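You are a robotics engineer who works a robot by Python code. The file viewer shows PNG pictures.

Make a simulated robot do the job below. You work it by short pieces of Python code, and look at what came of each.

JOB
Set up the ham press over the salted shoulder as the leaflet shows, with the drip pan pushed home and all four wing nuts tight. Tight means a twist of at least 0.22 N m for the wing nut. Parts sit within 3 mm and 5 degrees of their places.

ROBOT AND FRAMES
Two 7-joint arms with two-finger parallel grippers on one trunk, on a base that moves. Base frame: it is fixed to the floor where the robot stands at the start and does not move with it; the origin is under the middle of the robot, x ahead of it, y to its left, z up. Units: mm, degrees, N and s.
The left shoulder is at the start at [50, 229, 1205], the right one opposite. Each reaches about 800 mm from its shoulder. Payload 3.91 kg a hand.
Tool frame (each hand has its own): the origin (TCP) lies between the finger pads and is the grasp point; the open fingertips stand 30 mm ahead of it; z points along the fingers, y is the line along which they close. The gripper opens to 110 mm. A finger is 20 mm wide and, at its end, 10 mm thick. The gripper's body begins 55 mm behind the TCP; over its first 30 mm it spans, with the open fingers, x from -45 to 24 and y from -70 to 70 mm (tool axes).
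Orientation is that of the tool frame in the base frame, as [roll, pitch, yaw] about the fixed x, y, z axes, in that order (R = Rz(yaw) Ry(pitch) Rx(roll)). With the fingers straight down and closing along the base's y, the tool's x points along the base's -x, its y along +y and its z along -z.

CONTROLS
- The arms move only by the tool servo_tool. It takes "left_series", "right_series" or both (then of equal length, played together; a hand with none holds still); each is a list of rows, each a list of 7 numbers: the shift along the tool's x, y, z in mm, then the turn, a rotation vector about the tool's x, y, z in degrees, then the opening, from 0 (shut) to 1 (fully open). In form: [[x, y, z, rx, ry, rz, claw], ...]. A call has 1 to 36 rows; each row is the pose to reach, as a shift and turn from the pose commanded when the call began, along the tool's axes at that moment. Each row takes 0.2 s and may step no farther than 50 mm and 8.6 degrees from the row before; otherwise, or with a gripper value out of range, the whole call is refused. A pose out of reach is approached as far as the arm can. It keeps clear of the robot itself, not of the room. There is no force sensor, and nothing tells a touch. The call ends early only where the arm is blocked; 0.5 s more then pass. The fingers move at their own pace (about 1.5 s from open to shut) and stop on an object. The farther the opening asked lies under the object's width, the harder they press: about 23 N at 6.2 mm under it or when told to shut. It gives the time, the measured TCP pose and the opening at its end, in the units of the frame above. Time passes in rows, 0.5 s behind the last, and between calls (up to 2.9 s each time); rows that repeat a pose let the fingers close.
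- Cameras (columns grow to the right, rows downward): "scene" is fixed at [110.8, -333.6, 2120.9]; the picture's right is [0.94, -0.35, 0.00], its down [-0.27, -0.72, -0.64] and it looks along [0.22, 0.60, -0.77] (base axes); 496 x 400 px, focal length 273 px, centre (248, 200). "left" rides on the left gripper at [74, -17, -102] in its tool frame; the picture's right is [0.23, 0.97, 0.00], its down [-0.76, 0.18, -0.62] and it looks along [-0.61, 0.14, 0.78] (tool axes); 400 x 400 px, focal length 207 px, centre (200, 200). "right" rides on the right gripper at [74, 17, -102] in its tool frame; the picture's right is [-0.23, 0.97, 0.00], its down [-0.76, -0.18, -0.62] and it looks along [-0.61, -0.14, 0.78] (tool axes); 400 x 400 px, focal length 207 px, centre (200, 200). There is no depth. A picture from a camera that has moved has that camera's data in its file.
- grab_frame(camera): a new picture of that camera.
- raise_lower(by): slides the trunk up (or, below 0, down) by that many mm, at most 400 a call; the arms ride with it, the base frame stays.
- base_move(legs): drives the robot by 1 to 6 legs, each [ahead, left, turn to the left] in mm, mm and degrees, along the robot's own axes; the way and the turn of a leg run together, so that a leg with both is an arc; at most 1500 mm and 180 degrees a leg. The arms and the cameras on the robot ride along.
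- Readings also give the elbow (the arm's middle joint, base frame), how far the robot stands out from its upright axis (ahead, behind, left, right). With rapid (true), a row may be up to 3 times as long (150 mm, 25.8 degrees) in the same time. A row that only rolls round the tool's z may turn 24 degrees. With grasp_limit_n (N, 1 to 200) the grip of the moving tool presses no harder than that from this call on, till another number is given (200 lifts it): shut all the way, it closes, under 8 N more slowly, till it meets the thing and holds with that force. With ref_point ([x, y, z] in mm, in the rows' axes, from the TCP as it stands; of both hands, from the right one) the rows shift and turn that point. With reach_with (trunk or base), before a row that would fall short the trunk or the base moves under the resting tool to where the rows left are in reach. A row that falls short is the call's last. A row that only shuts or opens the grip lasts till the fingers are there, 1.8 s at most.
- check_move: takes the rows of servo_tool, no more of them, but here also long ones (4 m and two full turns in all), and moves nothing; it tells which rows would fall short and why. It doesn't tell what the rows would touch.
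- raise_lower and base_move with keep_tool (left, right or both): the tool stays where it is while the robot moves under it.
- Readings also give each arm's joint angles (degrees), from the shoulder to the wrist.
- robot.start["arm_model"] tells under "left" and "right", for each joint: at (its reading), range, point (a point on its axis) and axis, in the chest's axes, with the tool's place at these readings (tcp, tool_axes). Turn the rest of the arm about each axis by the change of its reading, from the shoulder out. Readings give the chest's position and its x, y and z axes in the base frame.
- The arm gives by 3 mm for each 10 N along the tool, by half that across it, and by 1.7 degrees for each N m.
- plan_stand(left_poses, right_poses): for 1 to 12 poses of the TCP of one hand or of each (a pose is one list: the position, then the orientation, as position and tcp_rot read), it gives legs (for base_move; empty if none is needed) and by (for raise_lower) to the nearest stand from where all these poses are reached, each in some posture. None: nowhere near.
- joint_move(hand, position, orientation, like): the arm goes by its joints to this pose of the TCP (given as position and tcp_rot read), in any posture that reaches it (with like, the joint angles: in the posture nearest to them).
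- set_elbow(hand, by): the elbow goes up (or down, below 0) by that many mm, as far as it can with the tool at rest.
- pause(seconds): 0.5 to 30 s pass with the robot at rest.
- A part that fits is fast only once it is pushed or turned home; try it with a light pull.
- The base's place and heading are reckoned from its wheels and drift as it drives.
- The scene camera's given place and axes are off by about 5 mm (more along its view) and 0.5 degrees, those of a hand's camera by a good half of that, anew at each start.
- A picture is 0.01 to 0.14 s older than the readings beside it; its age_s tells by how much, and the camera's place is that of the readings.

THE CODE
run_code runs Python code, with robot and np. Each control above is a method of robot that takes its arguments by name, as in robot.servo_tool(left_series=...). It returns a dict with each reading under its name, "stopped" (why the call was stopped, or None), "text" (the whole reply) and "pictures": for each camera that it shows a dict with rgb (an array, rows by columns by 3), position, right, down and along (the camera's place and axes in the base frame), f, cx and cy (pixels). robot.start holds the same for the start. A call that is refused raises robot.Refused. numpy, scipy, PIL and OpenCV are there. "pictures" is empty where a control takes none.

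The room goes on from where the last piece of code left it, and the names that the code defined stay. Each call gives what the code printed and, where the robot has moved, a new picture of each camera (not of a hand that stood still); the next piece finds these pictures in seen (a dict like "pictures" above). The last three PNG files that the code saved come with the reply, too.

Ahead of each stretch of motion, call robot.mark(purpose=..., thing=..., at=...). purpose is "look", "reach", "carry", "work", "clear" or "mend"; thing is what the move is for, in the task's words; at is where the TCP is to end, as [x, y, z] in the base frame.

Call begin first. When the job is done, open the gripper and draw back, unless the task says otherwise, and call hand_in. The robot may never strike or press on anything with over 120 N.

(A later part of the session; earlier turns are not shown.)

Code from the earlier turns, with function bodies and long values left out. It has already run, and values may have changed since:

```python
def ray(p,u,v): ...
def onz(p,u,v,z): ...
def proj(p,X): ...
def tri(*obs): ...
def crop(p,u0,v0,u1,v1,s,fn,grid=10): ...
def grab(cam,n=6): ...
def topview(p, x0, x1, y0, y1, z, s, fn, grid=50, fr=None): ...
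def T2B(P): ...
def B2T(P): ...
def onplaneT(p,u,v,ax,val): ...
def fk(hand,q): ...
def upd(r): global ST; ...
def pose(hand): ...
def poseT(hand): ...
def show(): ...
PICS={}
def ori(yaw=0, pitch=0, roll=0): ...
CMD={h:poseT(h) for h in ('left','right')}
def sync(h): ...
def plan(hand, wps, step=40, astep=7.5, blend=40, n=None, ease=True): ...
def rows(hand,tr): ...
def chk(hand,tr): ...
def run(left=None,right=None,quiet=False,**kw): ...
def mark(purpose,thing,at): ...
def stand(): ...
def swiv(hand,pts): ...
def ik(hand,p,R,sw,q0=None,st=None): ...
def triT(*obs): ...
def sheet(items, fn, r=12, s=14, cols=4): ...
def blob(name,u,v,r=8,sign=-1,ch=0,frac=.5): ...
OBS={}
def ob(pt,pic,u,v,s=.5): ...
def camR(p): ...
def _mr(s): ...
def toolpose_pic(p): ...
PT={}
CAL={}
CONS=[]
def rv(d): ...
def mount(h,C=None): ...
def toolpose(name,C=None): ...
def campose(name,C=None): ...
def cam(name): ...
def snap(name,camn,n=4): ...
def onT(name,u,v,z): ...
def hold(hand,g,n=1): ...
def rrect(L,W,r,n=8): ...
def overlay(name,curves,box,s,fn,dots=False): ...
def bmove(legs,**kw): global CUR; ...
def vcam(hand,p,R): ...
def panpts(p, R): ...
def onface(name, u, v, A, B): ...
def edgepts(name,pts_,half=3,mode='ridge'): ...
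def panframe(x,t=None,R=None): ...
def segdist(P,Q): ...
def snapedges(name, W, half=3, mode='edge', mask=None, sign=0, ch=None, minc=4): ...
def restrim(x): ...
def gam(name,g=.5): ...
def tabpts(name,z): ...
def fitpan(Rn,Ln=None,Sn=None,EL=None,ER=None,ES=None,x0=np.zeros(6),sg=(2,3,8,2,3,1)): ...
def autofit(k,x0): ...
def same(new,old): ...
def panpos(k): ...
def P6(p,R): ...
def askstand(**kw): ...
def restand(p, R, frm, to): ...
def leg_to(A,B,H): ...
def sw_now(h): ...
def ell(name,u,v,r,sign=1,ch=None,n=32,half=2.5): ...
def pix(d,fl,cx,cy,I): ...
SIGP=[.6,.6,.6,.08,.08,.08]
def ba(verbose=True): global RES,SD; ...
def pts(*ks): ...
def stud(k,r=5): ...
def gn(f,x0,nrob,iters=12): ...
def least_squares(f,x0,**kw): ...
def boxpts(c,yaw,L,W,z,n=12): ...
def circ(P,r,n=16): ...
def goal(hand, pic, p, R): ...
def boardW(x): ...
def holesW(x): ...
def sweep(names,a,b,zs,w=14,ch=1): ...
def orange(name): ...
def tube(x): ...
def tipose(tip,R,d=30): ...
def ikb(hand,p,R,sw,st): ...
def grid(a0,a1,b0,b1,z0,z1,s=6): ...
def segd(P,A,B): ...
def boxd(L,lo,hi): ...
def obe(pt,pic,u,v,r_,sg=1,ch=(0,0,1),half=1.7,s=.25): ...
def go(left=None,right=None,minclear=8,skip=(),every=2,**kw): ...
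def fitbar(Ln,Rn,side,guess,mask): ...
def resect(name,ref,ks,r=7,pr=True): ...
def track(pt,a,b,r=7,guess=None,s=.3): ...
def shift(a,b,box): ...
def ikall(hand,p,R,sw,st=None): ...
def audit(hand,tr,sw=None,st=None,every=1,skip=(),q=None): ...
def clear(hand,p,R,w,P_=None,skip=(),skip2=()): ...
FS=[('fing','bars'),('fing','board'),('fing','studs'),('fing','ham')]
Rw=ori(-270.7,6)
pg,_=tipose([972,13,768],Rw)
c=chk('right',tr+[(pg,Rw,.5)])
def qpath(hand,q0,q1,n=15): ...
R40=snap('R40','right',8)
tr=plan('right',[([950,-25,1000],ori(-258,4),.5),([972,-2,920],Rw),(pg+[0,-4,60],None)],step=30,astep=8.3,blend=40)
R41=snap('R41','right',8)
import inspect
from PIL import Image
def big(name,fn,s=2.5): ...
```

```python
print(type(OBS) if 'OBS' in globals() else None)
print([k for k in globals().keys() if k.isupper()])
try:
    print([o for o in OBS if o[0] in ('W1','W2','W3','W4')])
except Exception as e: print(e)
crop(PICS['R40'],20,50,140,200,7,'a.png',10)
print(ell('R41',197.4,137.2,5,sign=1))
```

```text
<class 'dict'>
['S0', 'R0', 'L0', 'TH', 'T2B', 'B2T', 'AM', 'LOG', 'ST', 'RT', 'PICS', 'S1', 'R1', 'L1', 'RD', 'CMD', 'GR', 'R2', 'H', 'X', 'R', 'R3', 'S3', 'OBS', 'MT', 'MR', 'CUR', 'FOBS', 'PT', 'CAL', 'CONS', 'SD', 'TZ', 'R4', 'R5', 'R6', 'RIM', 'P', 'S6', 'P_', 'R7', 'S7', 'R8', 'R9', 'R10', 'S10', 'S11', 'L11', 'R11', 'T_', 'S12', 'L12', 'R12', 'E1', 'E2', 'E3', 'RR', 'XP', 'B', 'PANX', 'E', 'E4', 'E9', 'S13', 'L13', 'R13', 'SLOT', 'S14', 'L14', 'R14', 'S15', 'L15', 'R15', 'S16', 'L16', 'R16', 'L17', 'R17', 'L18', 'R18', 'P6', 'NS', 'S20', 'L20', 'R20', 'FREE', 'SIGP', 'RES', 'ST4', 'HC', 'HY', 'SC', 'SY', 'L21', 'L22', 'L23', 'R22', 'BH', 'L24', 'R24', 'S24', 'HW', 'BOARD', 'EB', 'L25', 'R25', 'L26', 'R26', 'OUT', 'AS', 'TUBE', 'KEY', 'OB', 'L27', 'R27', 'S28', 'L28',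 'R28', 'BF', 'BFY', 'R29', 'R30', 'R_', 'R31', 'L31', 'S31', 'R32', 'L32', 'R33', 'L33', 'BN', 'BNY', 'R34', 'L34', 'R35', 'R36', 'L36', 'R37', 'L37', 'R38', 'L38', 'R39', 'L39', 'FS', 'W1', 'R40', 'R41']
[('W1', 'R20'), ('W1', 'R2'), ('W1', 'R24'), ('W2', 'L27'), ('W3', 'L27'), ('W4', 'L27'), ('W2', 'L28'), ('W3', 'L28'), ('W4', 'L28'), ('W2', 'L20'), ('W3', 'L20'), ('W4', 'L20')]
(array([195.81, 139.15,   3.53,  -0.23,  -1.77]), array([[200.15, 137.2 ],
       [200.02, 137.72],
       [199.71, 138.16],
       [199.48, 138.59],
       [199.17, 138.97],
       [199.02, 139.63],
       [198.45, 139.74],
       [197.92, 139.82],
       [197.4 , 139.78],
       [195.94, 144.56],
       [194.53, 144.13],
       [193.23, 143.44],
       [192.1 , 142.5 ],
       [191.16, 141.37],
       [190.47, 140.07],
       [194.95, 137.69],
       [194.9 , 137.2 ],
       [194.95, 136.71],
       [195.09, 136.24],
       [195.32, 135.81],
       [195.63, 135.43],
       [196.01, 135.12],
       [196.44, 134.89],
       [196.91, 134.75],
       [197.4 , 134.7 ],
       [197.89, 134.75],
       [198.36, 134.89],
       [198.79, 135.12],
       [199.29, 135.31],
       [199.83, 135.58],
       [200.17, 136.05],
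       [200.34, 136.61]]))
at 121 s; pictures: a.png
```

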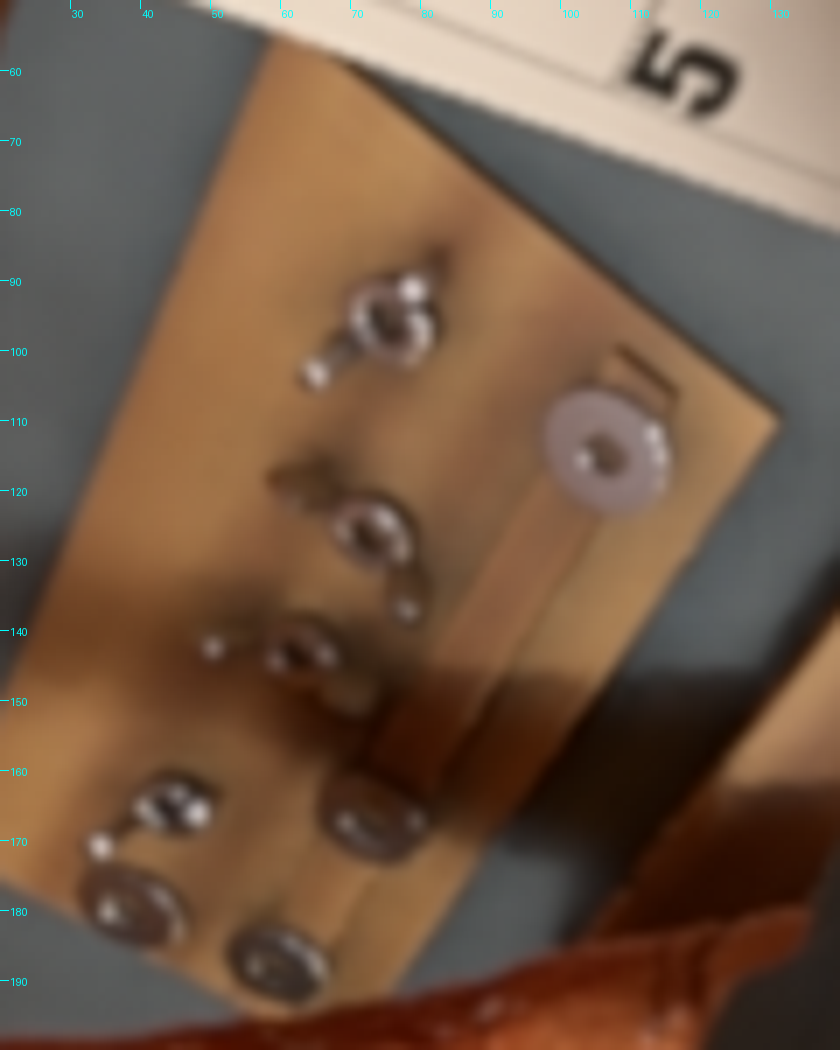

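```python
print(OBS[('W1','R20')],OBS[('W1','R2')],OBS[('W1','R24')])
def T(*o):
    r=tri(*o); return r
print('W1',T(('R40',106.6,114.5),('R41',197.4,136.0)))
print('W1 hole',T(('R40',106.5,114.9),('R41',197.5,137.2)))
print('N1',T(('R40',76,95.7),('R41',145,156.2)))
print('N2',T(('R40',73,126),('R41',179,193.3)))
print('N3',T(('R40',63,143),('R41',188.5,219)))
print('matFR',T(('R40',131.6,110.4),('R41',221.7,86.7)))
for n in ['R20','R2','R24']:
    o=OBS[('W1',n)]
    print(n,T((n,o[0],o[1]),('R41',197.4,136.5),('R40',106.6,114.5)))
c=cam('R41'); print(c['position'] if isinstance(c,dict) else c)
print(cam('R40')['position'])
```

```text
(305.4, 123.1, 0.5) (362, 20.8, 0.7) (np.float64(305.2699395083961), np.float64(123.1294200009107), 0.15)
Traceback (most recent call last):
  File "code90", line 5, in <module>
    print('W1',T(('R40',106.6,114.5),('R41',197.4,136.0)))
               ~^^^^^^^^^^^^^^^^^^^^^^^^^^^^^^^^^^^^^^^^^
  File "code90", line 4, in T
    r=tri(*o); return r
  File "code2", line 13, in tri
    A=np.zeros((3,3));b=np.zeros(3);rs=[ray(*o) for o in obs]
                                        ~~~^^^^
  File "code2", line 5, in ray
    d=np.array(p['along'])+np.array(p['right'])*(u-p['cx'])/p['f']+np.array(p['down'])*(v-p['cy'])/p['f']
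               ~^^^^^^^^^
TypeError: string indices must be integers, not 'str'
at 121 s; pictures: none, as the robot has not moved
```

```python
def T(*o):
    r=tri(*[(cam(n),u,v) for n,u,v in o]); return r
print('W1',T(('R40',106.6,114.5),('R41',197.4,136.0)))
print('W1 hole',T(('R40',106.5,114.9),('R41',197.5,137.2)))
print('N1',T(('R40',76,95.7),('R41',145,156.2)))
print('N2',T(('R40',73,126),('R41',179,193.3)))
print('N3',T(('R40',63,143),('R41',188.5,219)))
print('matFR',T(('R40',131.6,110.4),('R41',221.7,86.7)))
for n in ['R20','R2','R24']:
    o=OBS[('W1',n)]
    print(n,T((n,o[0],o[1]),('R41',197.4,136.5),('R40',106.6,114.5)), cam(n)['position'])
print(cam('R41')['position'],cam('R40')['position'])
print(toolpose('R41'))
```

```text
W1 (array([967.8 ,  -0.17, 803.61]), [0.2, 0.2])
W1 hole (array([969.37,   7.24, 790.9 ]), [0.3, 0.3])
N1 (array([1024.42,   18.71,  780.7 ]), [1.0, 1.0])
N2 (array([1007.24,   71.91,  783.26]), [0.6, 0.6])
N3 (array([1009.84,  120.51,  780.66]), [0.4, 0.4])
matFR (array([941.79, -16.25, 758.71]), [0.0, 0.0])
R20 (array([971.08,  12.58, 779.65]), [0.7, 0.4, 0.6]) [ 807.63  -77.08 1208.82]
R2 (array([970.26,  10.59, 783.62]), [0.6, 0.1, 0.7]) [ 713.83 -242.65 1142.27]
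R24 (array([971.02,  12.5 , 779.67]), [0.5, 0.4, 0.6]) [ 808.54  -77.46 1208.3 ]
[950.39 -75.95 952.79] [ 919.73 -188.45 1171.37]
(array([971.81,   6.77, 858.49]), array([[-0.01, -1.  ,  0.  ],
       [-0.99,  0.01,  0.11],
       [-0.11, -0.  , -0.99]]))
at 121 s; pictures: none, as the robot has not moved
```

```python
for z in (772,776,780): print(z,onT('R41',197.4,136.4,z))
Wp=onT('R41',197.4,136.4,776)
Rw=ori(-270.7,6)
pg=np.array([Wp[0],Wp[1],774.5])-Rw[:,2]*23.5
print(pg, CMD['right'])
pc,Rc=goal('right','R41',pg,Rw)
print(pc)
tr=plan('right',[(pc,Rc,0.43)],step=25)
print(len(tr)); print(audit('right',tr,skip=FS)); print(FS)
print(chk('right',tr))
```

```text
772 [971.57  16.54 772.  ]
776 [971.1   14.49 776.  ]
780 [970.64  12.45 780.  ]
[971.07  12.04 797.87] (array([971.96,   5.86, 857.84]), array([[-0.01, -1.  ,  0.  ],
       [-0.99,  0.01,  0.1 ],
       [-0.1 ,  0.  , -0.99]]))
[971.23  11.13 797.22]
5
right joint margin 38 end q [ 77.  53. -97.  68. -86.  67. 133.] elbow [ 752. -189. 1084.] [(17, ('body', 'shank'), [972.0, 8.0, 837.0]), (21, ('body', 'ham'), [971.0, 11.0, 804.0]), (21, ('fore', 'bars'), [971.0, 11.0, 797.0]), (22, ('fing', 'deck'), [971.0, 9.0, 818.0])]
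17
[('fing', 'bars'), ('fing', 'board'), ('fing', 'studs'), ('fing', 'ham')]
every row is in reach
at 121 s; pictures: scene
```

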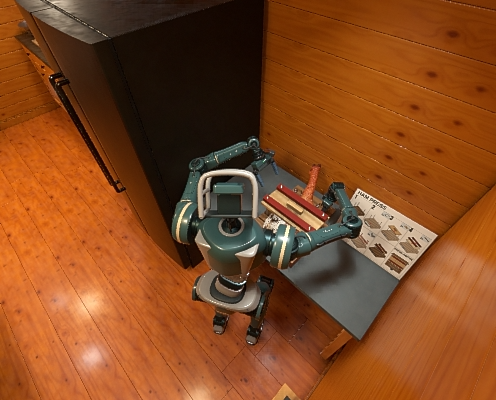

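```python
mark('reach','washer',pc)
r=run(right=tr)
snap('R42','right')
big('R42','a.png'); crop(PICS['R42'],140,130,260,230,8,'b.png',10)
print(toolpose('R42'))
```

```text
t 122.6 stopped None base [313.89 104.  ] 27.7 chest z 1131.6 out [593.0, 295.0, 354.0, 527.0]
left [ 756.28  286.69 1085.5 ] [-179.7  -35.1  -89.2] w 108.3 elb [ 496.44  521.92 1157.  ] q [94.0, 13.9, -75.0, 71.8, -61.9, 86.6, -55.2]
right [970.35  11.54 799.8 ] [179.8   6.  -91. ] w 48.0 elb [ 754.78 -187.81 1092.6 ] q [80.2, 52.7, -102.0, 68.1, -83.4, 65.5, 132.7]
right err [-0.87  0.41  2.58] [0.16, 0.08, -0.11]
(array([970.6 ,  12.06, 799.78]), array([[-0.02, -1.  , -0.  ],
       [-0.99,  0.02,  0.1 ],
       [-0.1 ,  0.  , -0.99]]))
at 123 s; pictures: scene, right, a.png, b.png
```

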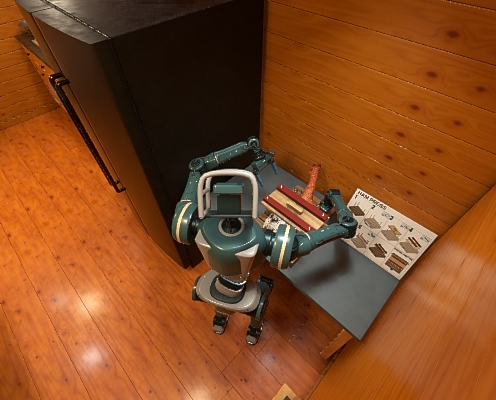

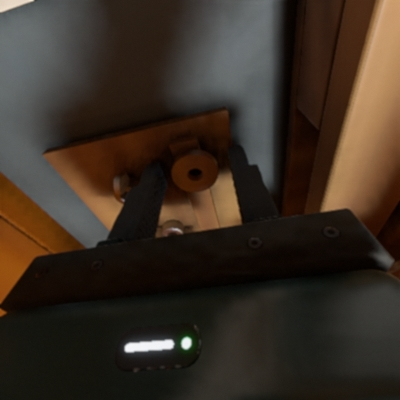

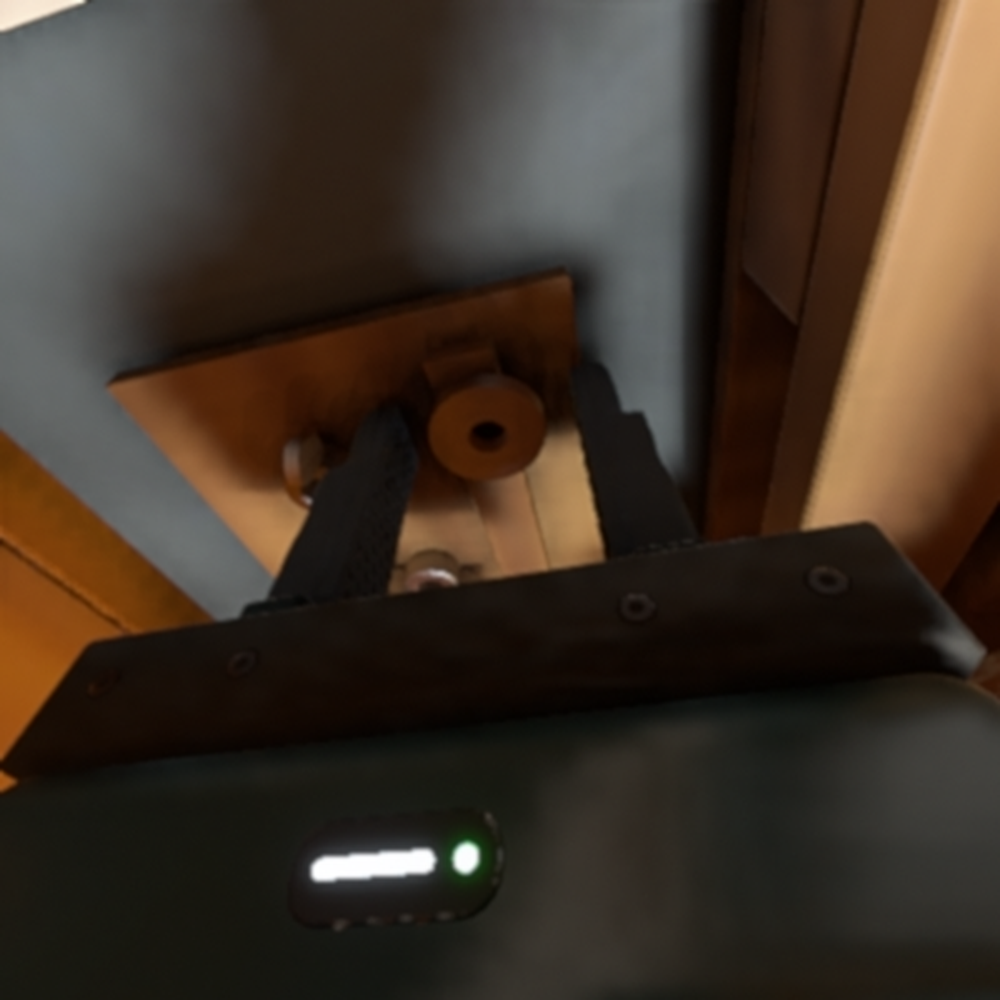

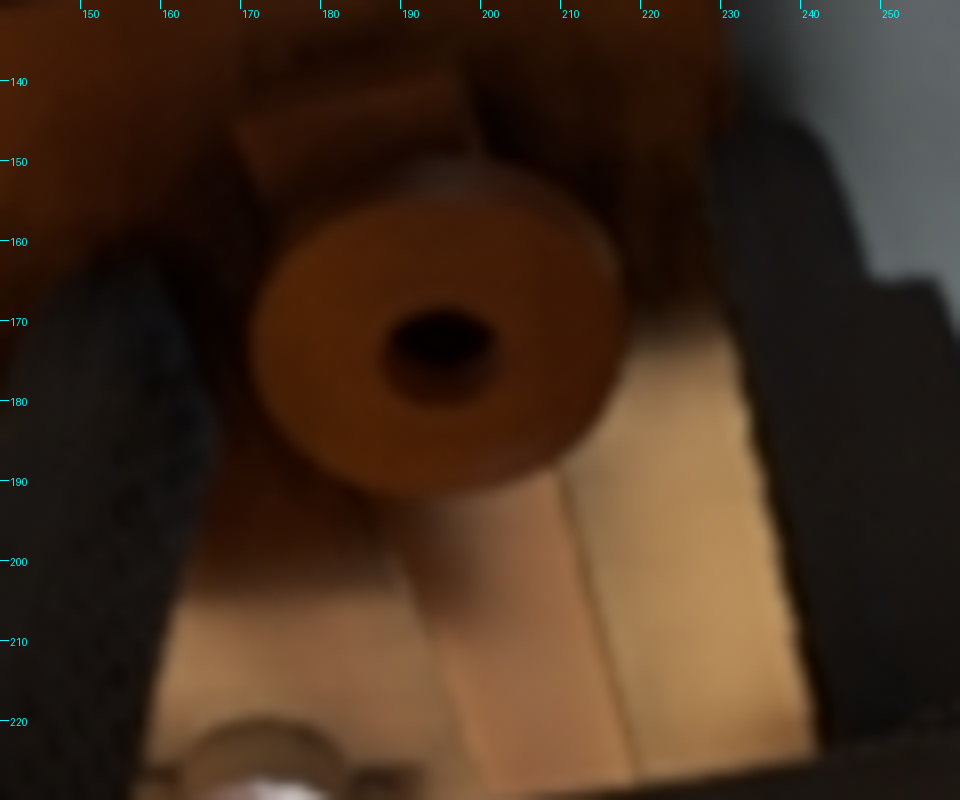

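```python
print('W1',T(('R41',197.4,136.9),('R42',194.9,174.6)))
print('with R40',T(('R41',197.4,136.9),('R42',194.9,174.6),('R40',106.5,114.7)))
print('matFR',T(('R41',221.7,86.9),('R42',228.3,109.3)))
print('matBR',T(('R41',83.2,122.7),('R42',43.0,154.5)))
for z in (772,775,778):
    P=onT('R42',194.9,174.6,z); print(z,P)
P=onT('R42',194.9,174.6,776)
overlay('R42',[circ(P,16,48),circ(P,5.25,24),circ(P-[0,0,4],16,48)],(150,130,240,210),10,'a.png')
tp,tR=toolpose('R42'); print('in tool',tR.T@(P-tp))
```

```text
W1 (array([969.65,   8.81, 788.09]), [0.2, 0.2])
with R40 (array([969.48,   7.62, 789.66]), [0.3, 0.3, 0.4])
matFR (array([942.09, -20.83, 773.9 ]), [0.4, 0.4])
matBR (array([1067.68,  -20.76,  770.67]), [0.3, 0.3])
772 [972.59  20.81 772.  ]
775 [972.02  18.58 775.  ]
778 [971.44  16.36 778.  ]
in tool [-3.31 -1.19 24.25]
at 123 s; pictures: a.png
```

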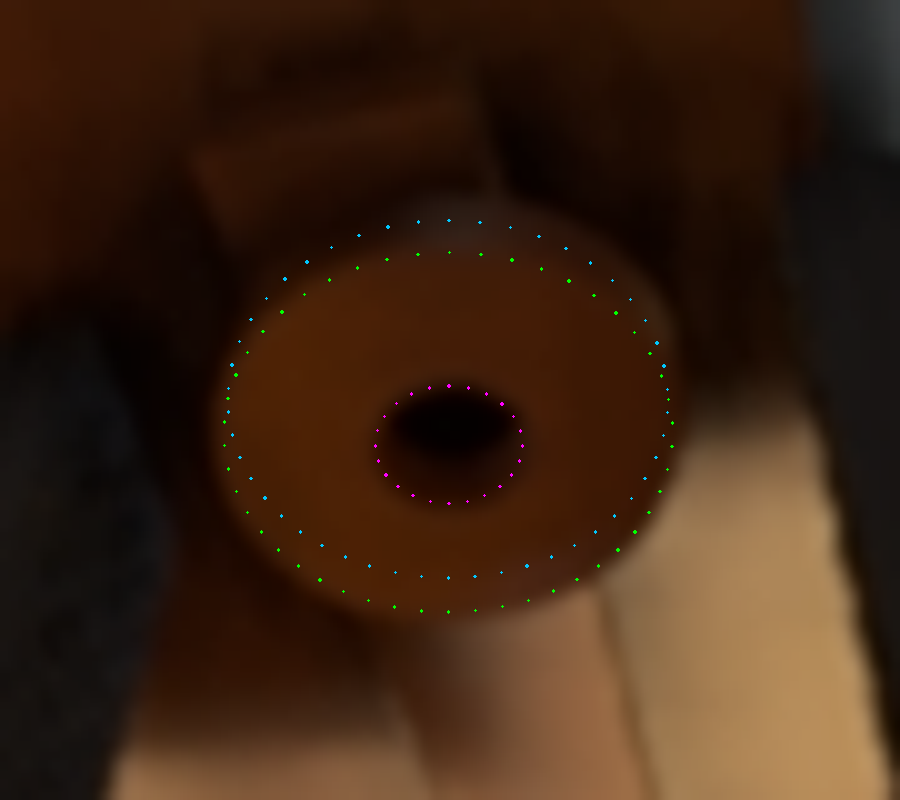

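```python
def enh(name,box,s,fn,g=0.5,mx=None,gr=10):
    p=dict(PICS[name]); a=p['rgb'].astype(float)
    sub=a[box[1]:box[3],box[0]:box[2]]
    m=mx or np.percentile(sub,99.5)
    p['rgb']=(np.clip(a/m,0,1)**g*255).astype(np.uint8)
    crop(p,*box,s,fn,gr)
snap('R42','right',n=12)
enh('R42',(100,90,260,230),6,'a.png',0.6,120)
enh('R41',(150,80,250,180),9,'b.png',0.6,120)
```

```text
at 123 s; pictures: a.png, b.png
```

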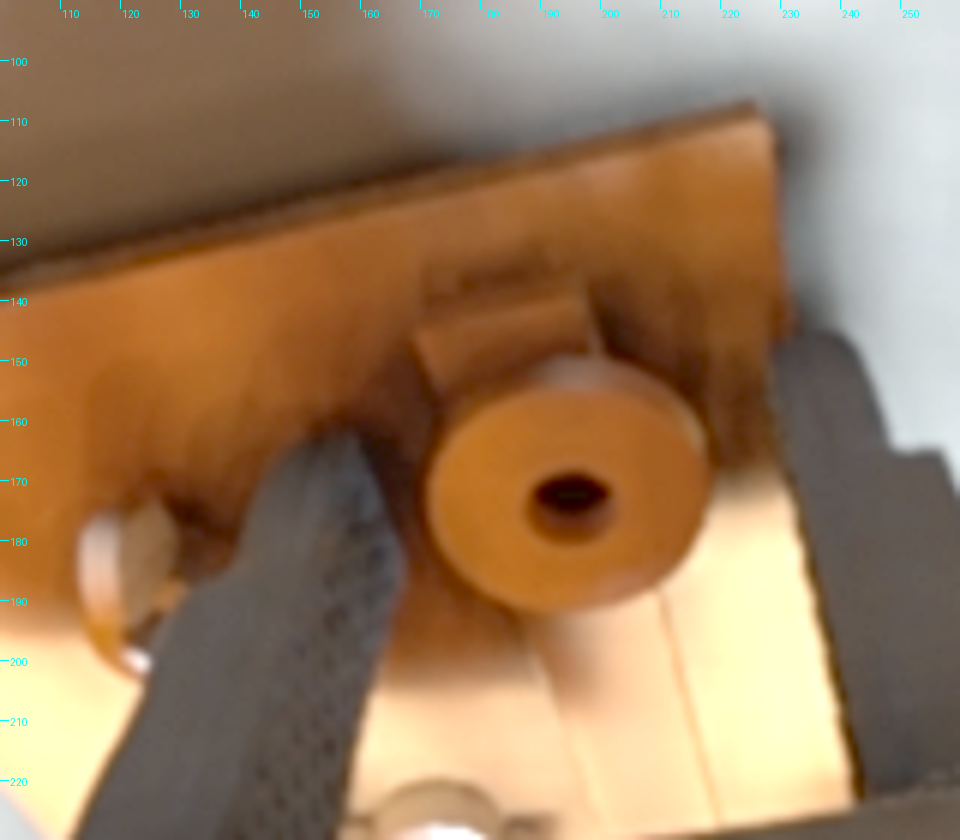

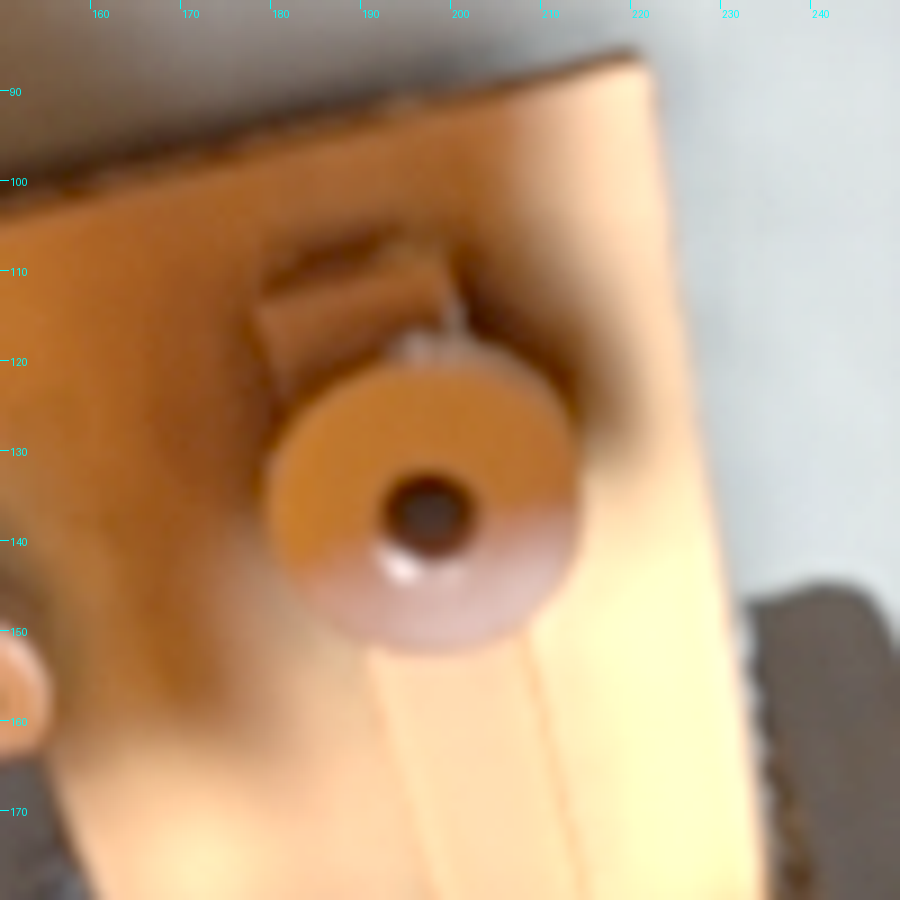

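```python
for k,v in PT.items(): print(k,np.round(v,1),[o[1] for o in OBS if o[0]==k])
print(CONS)
print(CAL, SIGP)
print('strip',T(('R41',178.3,114.3),('R42',169,145.5)),T(('R41',198.8,109.2),('R42',197,139.3)))
```

```text
bNL [ 568.6 -142.9  785. ] ['R0', 'R1', 'S0', 'L12', 'R20', 'R24', 'L27', 'L28']
bNR [ 560.  -426.5  785.1] ['R0', 'R3', 'S0', 'R4']
bFR [ 872.3 -419.2  785.1] ['R2', 'R3', 'S0']
bFc1 [ 855.3 -441.8  785.1] ['R2', 'R3']
bFc2 [ 890.8 -441.7  785.1] ['R2', 'R3']
bFc1b [ 855.4 -442.1  759.6] ['R2', 'R3', 'R4']
leaf [ 908.6 -504.8  765.8] ['R2', 'R3', 'S0']
tab1 [ 695.8 -433.4  780.7] ['R3', 'R1', 'R4']
tab2 [ 741.6 -433.   780.7] ['R3', 'R1', 'R4']
dFLt [577.6 268.4 818.6] ['R1', 'L0', 'L1', 'S0', 'L12', 'L11', 'R20']
dFRt [573.9 -61.  818.7] ['R1', 'L0', 'L12', 'S0', 'L27', 'L28']
dFLb [578.1 268.7 760.2] ['R1', 'L0', 'L1', 'S0', 'L12', 'L11']
dFRb [574.2 -60.4 759.7] ['R1', 'L0', 'S0']
sFR [715.  -39.9 983.6] ['R1', 'S0', 'R20']
tblFR [ 519.8 -502.5  759. ] ['R4', 'R0', 'S0']
dBLt [905.2 264.4 818.6] ['L12', 'L20']
bFL [ 867.1 -135.5  785.1] ['S0', 'R20', 'R24']
sBL [834.7 242.3 983.6] ['L20', 'S0', 'L27', 'L28']
sBR [831.3 -41.3 983.5] ['R20', 'S0']
hFR [921.6 335.4 777.6] ['L20', 'S0']
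hBR [1037.8  334.1  777.6] ['L20', 'S0']
hFL [924.7 619.  777.6] ['L20', 'S0', 'L0']
hBL [1041.   617.8  777.6] ['L20', 'S0', 'L0']
mBR [1072.7  -20.   766.2] ['R20', 'R2', 'S0', 'R24']
mBL [1076.2  280.   766.2] ['L20', 'S0', 'L27', 'L28']
W1 [970.5  12.2 782.5] ['R20', 'R2', 'R24']
cFL [892.5 644.3 777.6] ['L20', 'L0']
cFR [888.9 312.1 777.6] ['L20', 'L12', 'S0']
sFL [718.5 243.7 983.6] ['S0', 'L27', 'L28']
fBL [834.8 242.2 818.7] ['L20', 'L12']
fFR [715.  -39.9 822.4] ['R20', 'R1']
W2 [978.1 162.1 774.2] ['L27', 'L28', 'L20']
W3 [978.6 240.4 774.1] ['L27', 'L28', 'L20']
W4 [1021.   259.   772.1] ['L27', 'L28', 'L20']
[<function <lambda> at 0x7f406d98e520>, <function <lambda> at 0x7f406d98f380>, <function <lambda> at 0x7f406d98ed40>, <function <lambda> at 0x7f406d98efc0>, <function <lambda> at 0x7f406d98e840>, <function <lambda> at 0x7f406d98ee80>, <function <lambda> at 0x7f406d98ea20>, <function <lambda> at 0x7f406d997100>, <function <lambda> at 0x7f406d994d60>]
{'left': array([ 5.66, -0.6 , -2.91, -0.14,  0.18,  0.17]), 'right': array([-1.29,  3.37, -0.24,  0.23, -0.08, -0.13]), 'scene': array([ 1.55,  4.1 , -0.21, -0.13,  0.23,  0.97]), 'fing': array([ 0.29,  0.81, -0.7 ]), ('st', 0): array([ 0.76, -2.44, -0.43]), ('st', 1): array([ 0.39,  0.32, -0.08]), ('pic', 'L0'): array([-0.04, -0.02, -0.08, -0.03,  0.03,  0.  ]), ('pic', 'L1'): array([ 0.18, -0.01,  0.08, -0.  , -0.02,  0.01]), ('pic', 'R0'): array([ 0.04, -0.01,  0.01,  0.01, -0.01, -0.01]), ('pic', 'R1'): array([-0.15, -0.17,  0.12, -0.04,  0.01, -0.03]), ('pic', 'R2'): array([-0.11,  0.15, -0.02,  0.01,  0.01,  0.02]), ('pic', 'R3'): array([ 0.06, -0.28, -0.28, -0.01, -0.02, -0.02]), ('pic', 'R4'): array([ 0.01,  0.32,  0.31, -0.  ,  0.03,  0.03]), ('st', 2): array([ 0.92,  2.5 , -0.03]), ('pic', 'L11'): array([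 0.19,  0.06,  0.18,  0.  , -0.03,  0.01]), ('pic', 'L12'): array([-0.19, -0.01, -0.17,  0.03,  0.03,  0.  ]), ('pic', 'L13'): array([-0.1 ,  0.01, -0.47,  0.03,  0.02,  0.01]), ('pic', 'L14'): array([-0.1 ,  0.01, -0.47,  0.03,  0.02,  0.01]), ('st', 3): array([0.96, 0.02, 0.01]), ('pic', 'L20'): array([-0.25, -0.02,  0.05,  0.02, -0.  , -0.02]), ('pic', 'R20'): array([ 0.11, -0.41, -0.15, -0.02,  0.  ,  0.04]), ('I', 'left'): array([ 0., -0., -0., -0.]), ('I', 'right'): array([-0., -0., -0., -0.]), ('I', 'scene'): array([-0.,  0., -0., -0.]), ('pic', 'R24'): array([ 0.14,  0.16,  0.08,  0.02, -0.02, -0.01]), ('st', 4): array([0., 0., 0.]), ('pic', 'L27'): array([-0.  ,  0.24, -0.19,  0.02,  0.01, -0.03]), ('pic', 'L28'): array([-0.  ,  0.02,  0.06, -0.02,  0.01,  0.01]), ('pic', 'L31'): array([-1.12, -1.19, -3.07,  0.18,  0.01, -0.06]), ('pic', 'L32'): array([-0.2 , -0.68, -0.6 ,  0.06,  0.01,  0.04]), ('pic', 'L36'): array([-0.02, -0.12, -0.4 , -0.01,  0.06,  0.  ]), ('pic', 'L37'): array([-0.24,  0.08, -0.13,  0.  ,  0.04, -0.01]), ('pic', 'L38'): array([-0.16, -0.1 , -0.5 , -0.01,  0.08, -0.01])} [0.6, 0.6, 0.6, 0.08, 0.08, 0.08]
strip (array([981.56,  -9.56, 777.35]), [0.2, 0.2]) (array([963.42, -10.26, 779.33]), [0.4, 0.4])
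at 123 s; pictures: none, as the robot has not moved
```

```python
enh('R42',(25,135,85,185),12,'a.png',0.6,120,5)
enh('R41',(65,100,125,150),12,'b.png',0.6,120,5)
enh('R40',(150,150,210,220),12,'c.png',0.7,230,5)
for n in ['R40','R41','R42']:
    print(n,[ (k,np.round(proj(cam(n),PT[k]),1).tolist()) for k in ['mBR','sBR','W1','W2','W3','W4']])
```

```text
R40 [('mBR', [59.5, 52.3]), ('sBR', [173.8, 211.4]), ('W1', [106.2, 115.3]), ('W2', [72.7, 164.8]), ('W3', [59.8, 186.6]), ('W4', [38.6, 180.9])]
R41 [('mBR', [80.5, 122.3]), ('sBR', [-1409.4, -112.6]), ('W1', [197.6, 137.5]), ('W2', [217.7, 230.0]), ('W3', [225.5, 257.3]), ('W4', [203.4, 264.7])]
R42 [('mBR', [41.4, 153.8]), ('sBR', [-213.3, -2.0]), ('W1', [194.8, 173.6]), ('W2', [220.7, 267.3]), ('W3', [229.5, 292.2]), ('W4', [204.1, 298.7])]
at 123 s; pictures: a.png, b.png, c.png
```

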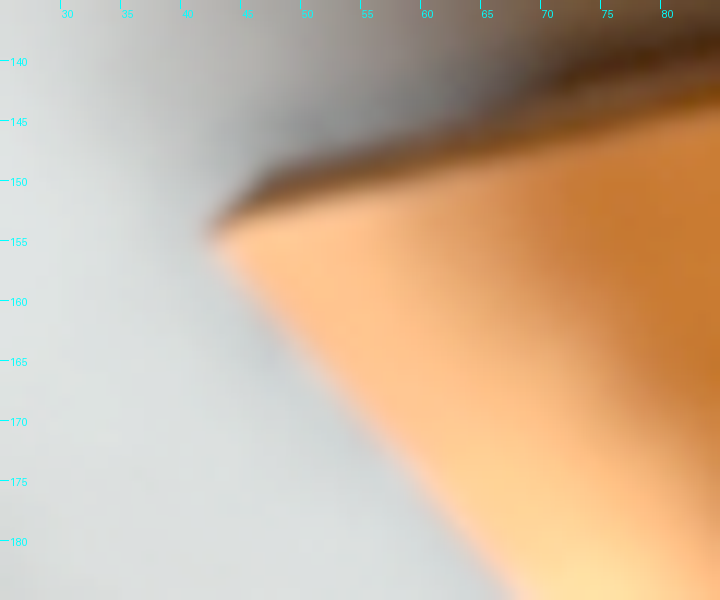

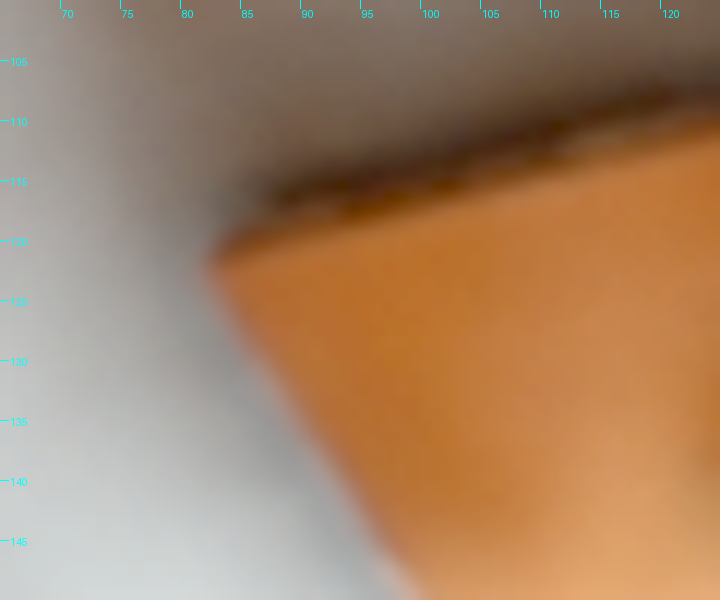

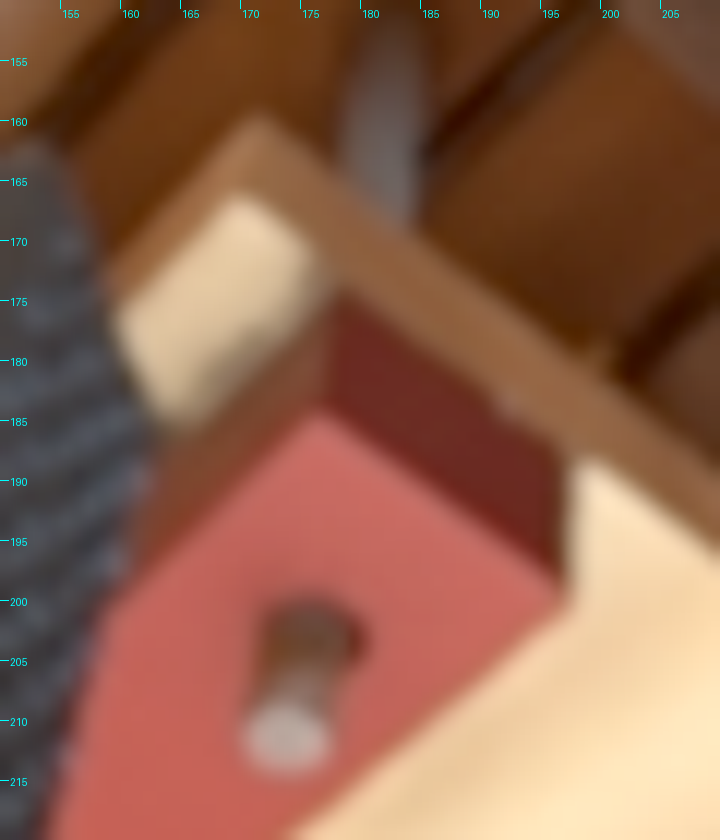

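```python
ob('sBR','R40',173.9,211.3,0.3)
ob('mBR','R41',82.4,122.0,0.4); ob('mBR','R42',42.2,154.2,0.4)
PT['mFR']=np.array([942.,-19,766]); ob('mFR','R40',131.6,110.4,0.4); ob('mFR','R41',221.9,86.9,0.4); ob('mFR','R42',228.6,109.5,0.6)
ob('W1','R40',106.5,114.6,0.3); ob('W1','R41',197.4,137.9,0.3); ob('W1','R42',194.9,174.6,0.3)
PT['rB']=np.array([981.,-9,777]); PT['rF']=np.array([963.,-9,777])
ob('rB','R41',178.3,114.3,.6); ob('rB','R42',169,145.5,.6); ob('rF','R41',198.8,109.2,.6); ob('rF','R42',197,139.3,.6)
ob('W2','R40',73,166.5,.6); ob('W3','R40',59.8,187.8,.5); ob('W4','R40',39,179.5,.5)
for k,P,o in [('N1',(1025,20,778),[('R40',76,95.7),('R41',145,156.2)]),('N2',(1008,75,778),[('R40',73,126),('R41',179,193.3)]),('N3',(1010,122,778),[('R40',63,143),('R41',188.5,219)])]:
    PT[k]=np.array(P,float)
    for n,u,v in o: ob(k,n,u,v,.7)
ba(True)
for k in ['W1','W2','W3','W4','mBR','mFR','mBL','rB','rF','N1','N2','N3','sBR']: print(k,PT[k])
tp,tR=toolpose('R42'); print(tp,'in tool',tR.T@(PT['W1']-tp))
```

```text
left [ 5.76 -0.66 -3.1  -0.14  0.18  0.16] +- [0.41 0.32 0.62 0.07 0.07 0.08]
right [-1.15  3.52 -0.37  0.29 -0.1  -0.14] +- [0.41 0.24 0.58 0.06 0.08 0.07]
scene [ 1.51  3.86 -0.12 -0.13  0.23  1.  ] +- [4.98 5.04 3.05 0.16 0.17 0.15]
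fing [ 0.31  0.88 -0.71] +- [0.13 0.22 0.53]
('I', 'left') [ 0. -0. -0. -0.] +- [0. 0. 0. 0.]
('I', 'right') [-0. -0. -0. -0.] +- [0. 0. 0. 0.]
('I', 'scene') [-0.  0. -0. -0.] +- [0. 0. 0. 0.]
('st', 0) [ 0.79 -2.22 -0.47] +- [1.2  1.1  0.14]
('st', 1) [ 0.3   0.61 -0.11] +- [0.83 0.76 0.12]
('st', 2) [ 0.98  2.58 -0.06] +- [1.3  1.14 0.19]
('st', 3) [ 0.98  0.32 -0.02] +- [0.57 0.63 0.09]
('st', 4) [0. 0. 0.] +- [0. 0. 0.]
cost 43.5 rms 0.448690190141882 bad []
W1 [970.69  12.69 781.85]
W2 [975.77 163.56 778.9 ]
W3 [976.57 241.05 778.51]
W4 [1022.23  258.96  769.95]
mBR [1072.64  -19.78  765.55]
mFR [941.7  -19.4  768.99]
mBL [1076.65  280.17  765.55]
rB [982.01  -9.09 775.43]
rF [963.62  -9.6  776.99]
N1 [1024.68   19.54  780.76]
N2 [1008.77   76.8   778.17]
N3 [1010.91  124.76  777.41]
sBR [831.19 -41.01 983.87]
[970.81  11.84 799.08] in tool [ 0.94  0.08 17.23]
at 123 s; pictures: none, as the robot has not moved
```

```python
mark('reach','washer',CMD['right'][0])
r=run(right=hold('right',0.,1))
snap('R43','right',n=8)
enh('R43',(150,130,240,210),10,'a.png',0.6,140)
```

```text
t 123.3 stopped None base [313.89 104.  ] 27.7 chest z 1131.5 out [593.0, 295.0, 354.0, 527.0]
left [ 756.28  286.69 1085.4 ] [-179.7  -35.1  -89.2] w 108.3 elb [ 496.44  521.92 1157.  ] q [94.0, 13.9, -75.0, 71.8, -61.9, 86.6, -55.2]
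right [970.35  11.54 799.7 ] [179.9   5.9 -91. ] w 30.8 elb [ 752.92 -188.5  1094.1 ] q [80.2, 52.7, -102.0, 68.1, -83.4, 65.5, 132.7]
right err [-0.87  0.41  2.48] [0.06, -0.02, -0.12]
at 123 s; pictures: scene, right, a.png
```

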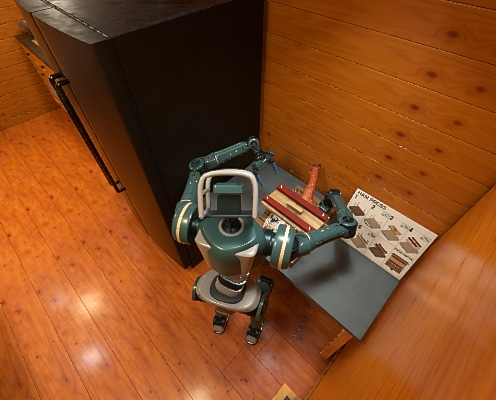

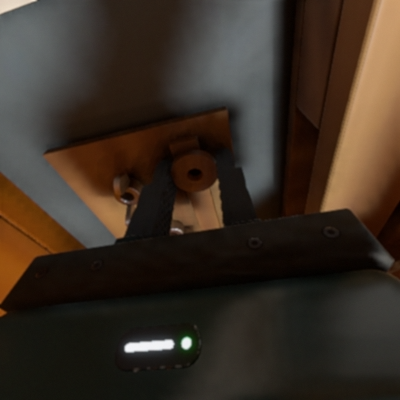

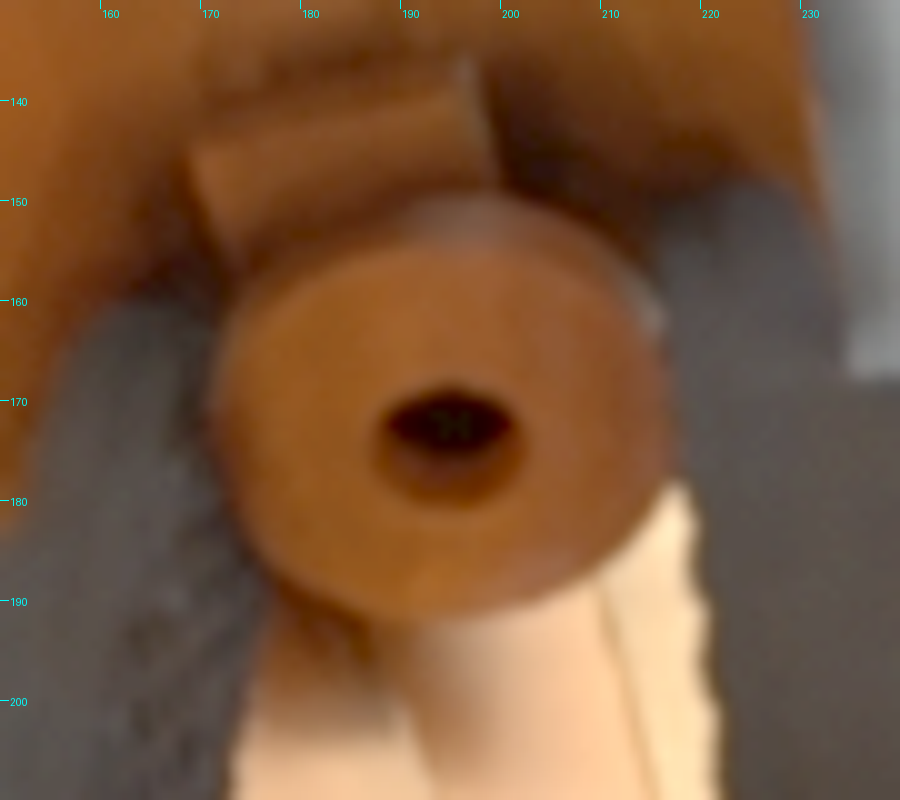

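```python
tp,tR=toolpose('R42')
WIN=tR.T@(PT['W1']-tp); WN=tR.T@np.array([0,0,1.])
print(WIN,WN)
p0,R0_=CMD['right']
S=PT['sBR'].copy()
def wpose(S,h,R,win=None,th=5):
    win=WIN if win is None else win
    return S+np.array([0,0,h+th])-R@win
for yaw in (-270.7,-285,-300,-315):
    Rp=ori(yaw,6)
    pe=wpose(S,30,Rp)
    tr=plan('right',[(p0+[0,0,70],R0_,0.),(np.array([950,-20,1000.]),R0_,0.),(pe+[30,3,25],Rp,0.),(pe,Rp,0.)],step=40,blend=60)
    print(yaw,pe,len(tr)); audit('right',tr)
```

```text
[ 0.94  0.08 17.23] [-0.1   0.   -0.99]
-270.7 [ 831.26  -41.88 1036.1 ] 11
right joint margin -8 end q [ 161.   70. -155.  112.  -67.   82.  147.] elbow [ 650. -302. 1235.] [(14, ('body', 'shank'), [971.0, 11.0, 838.0]), (21, ('body', 'ham'), [971.0, 11.0, 811.0]), (22, ('fing', 'studs'), [831.0, -42.0, 1036.0]), (30, ('body', 'board'), [969.0, 8.0, 872.0])]
-285 [ 831.05  -41.87 1036.1 ] 11
right joint margin -10 end q [ 162.   70. -157.  113.  -69.   81.  162.] elbow [ 648. -303. 1235.] [(14, ('body', 'shank'), [971.0, 11.0, 838.0]), (21, ('body', 'ham'), [971.0, 11.0, 811.0]), (22, ('fing', 'studs'), [831.0, -42.0, 1036.0]), (30, ('body', 'board'), [969.0, 8.0, 872.0])]
-300 [ 830.83  -41.8  1036.1 ] 13
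right joint margin -10 end q [ 163.   70. -157.  114.  -70.   81.  178.] elbow [ 647. -304. 1236.] [(14, ('body', 'shank'), [971.0, 11.0, 836.0]), (21, ('body', 'ham'), [971.0, 11.0, 810.0]), (22, ('fing', 'studs'), [831.0, -42.0, 1036.0]), (29, ('body', 'board'), [965.0, 2.0, 903.0])]
-315 [ 830.64  -41.68 1036.1 ] 15
right joint margin -22 end q [ 163.   70. -157.  115.  -72.   81.  194.] elbow [ 647. -304. 1236.] [(14, ('body', 'shank'), [971.0, 11.0, 836.0]), (21, ('body', 'ham'), [971.0, 11.0, 810.0]), (22, ('fing', 'studs'), [831.0, -42.0, 1036.0]), (30, ('body', 'board'), [969.0, 9.0, 867.0])]
at 123 s; pictures: none, as the robot has not moved
```

```python
Rp=ori(-270.7,6); pe=wpose(S,30,Rp)
tr=plan('right',[(p0+[0,0,70],R0_,0.),(np.array([950,-20,1000.]),R0_,0.),(pe+[30,3,25],Rp,0.),(pe,Rp,0.)],step=40,blend=60)
print(sw_now('right'))
for sw in (0,-15,-30,-45):
    print(sw); audit('right',tr[3:],sw=sw)
print(chk('right',tr))
for t in tr: print(np.round(t[0],1))
print([ (j['range']) for j in robot.start['arm_model']['right']['joints']] if 'joints' in robot.start['arm_model']['right'] else robot.start['arm_model']['right'].keys())
```

```text
13.497318653320209
0
right joint margin 21 end q [ 135.   78. -122.  112.  -75.   93.  151.] elbow [ 664. -308. 1180.] [(22, ('fing', 'studs'), [831.0, -42.0, 1036.0]), (34, ('body', 'board'), [964.0, 0.0, 913.0]), (37, ('fing', 'bars'), [831.0, -42.0, 1036.0]), (38, ('body', 'bars'), [964.0, 0.0, 913.0])]
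-15
right joint margin 9 end q [ 74.  78. -54. 112. -83. 105. 153.] elbow [ 680. -299. 1120.] [(22, ('fing', 'studs'), [831.0, -42.0, 1036.0]), (34, ('body', 'board'), [964.0, 0.0, 913.0]), (37, ('fing', 'bars'), [831.0, -42.0, 1036.0]), (38, ('body', 'bars'), [964.0, 0.0, 913.0])]
-30
right joint margin -3 end q [ 49.  68. -21. 112. -90. 117. 154.] elbow [ 693. -275. 1063.] [(22, ('fing', 'studs'), [831.0, -42.0, 1036.0]), (34, ('body', 'board'), [964.0, 0.0, 913.0]), (37, ('fing', 'bars'), [831.0, -42.0, 1036.0]), (38, ('body', 'bars'), [964.0, 0.0, 913.0])]
-45
right joint margin -15 end q [ 43.  56.  -7. 112. -99. 130. 153.] elbow [ 705. -236. 1015.] [(22, ('fing', 'studs'), [831.0, -42.0, 1036.0]), (34, ('body', 'board'), [964.0, 0.0, 913.0]), (35, ('fore', 'studs'), [964.0, 0.0, 913.0]), (36, ('elbow', 'bars'), [964.0, 0.0, 913.0])]
every row is in reach
[971.2  11.1 810.8]
[971.2  11.  838. ]
[969.    7.9 871.8]
[963.8   0.3 913.2]
[957.2  -9.  953. ]
[944.7 -17.4 987.2]
[ 924.1  -24.9 1015.1]
[ 891.6  -32.4 1039.6]
[ 858.4  -38.7 1052.2]
[ 841.7  -40.8 1044.8]
[ 831.3  -41.9 1036.1]
dict_keys(['at', 'range', 'point', 'axis', 'slides', 'tcp', 'tool_axes'])
at 123 s; pictures: scene
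```

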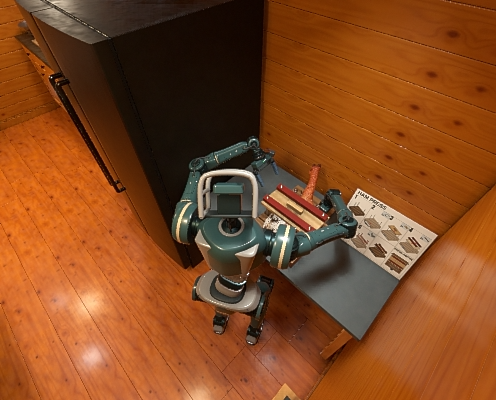

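```python
mark('carry','washer',pe)
r=run(right=tr)
snap('R44','right',n=8); snap('L44','left',n=8)
enh('R44',(140,90,260,220),8,'a.png',0.7,230); big('L44','b.png')
print(toolpose('R44'), sw_now('right'))
```

```text
t 125.9 stopped None base [313.89 104.  ] 27.7 chest z 1129.5 out [577.0, 295.0, 354.0, 592.0]
left [ 756.24  286.6  1085.5 ] [-179.7  -35.1  -89.2] w 108.3 elb [ 495.09  523.31 1157.3 ] q [94.1, 13.9, -75.0, 71.8, -61.9, 86.6, -55.2]
right [ 831.96  -42.32 1037.9 ] [-179.8    5.9  -90.6] w 30.8 elb [ 671.54 -304.61 1151.8 ] q [109.9, 79.4, -93.9, 111.4, -78.0, 97.9, 151.8]
right err [ 0.7  -0.44  1.8 ] [-0.1, -0.2, 0.08]
(array([ 831.93,  -41.49, 1038.  ]), array([[-0.01, -1.  ,  0.  ],
       [-0.99,  0.01,  0.1 ],
       [-0.1 , -0.  , -0.99]])) -6.292259546495763
at 126 s; pictures: scene, right, a.png, b.png
```

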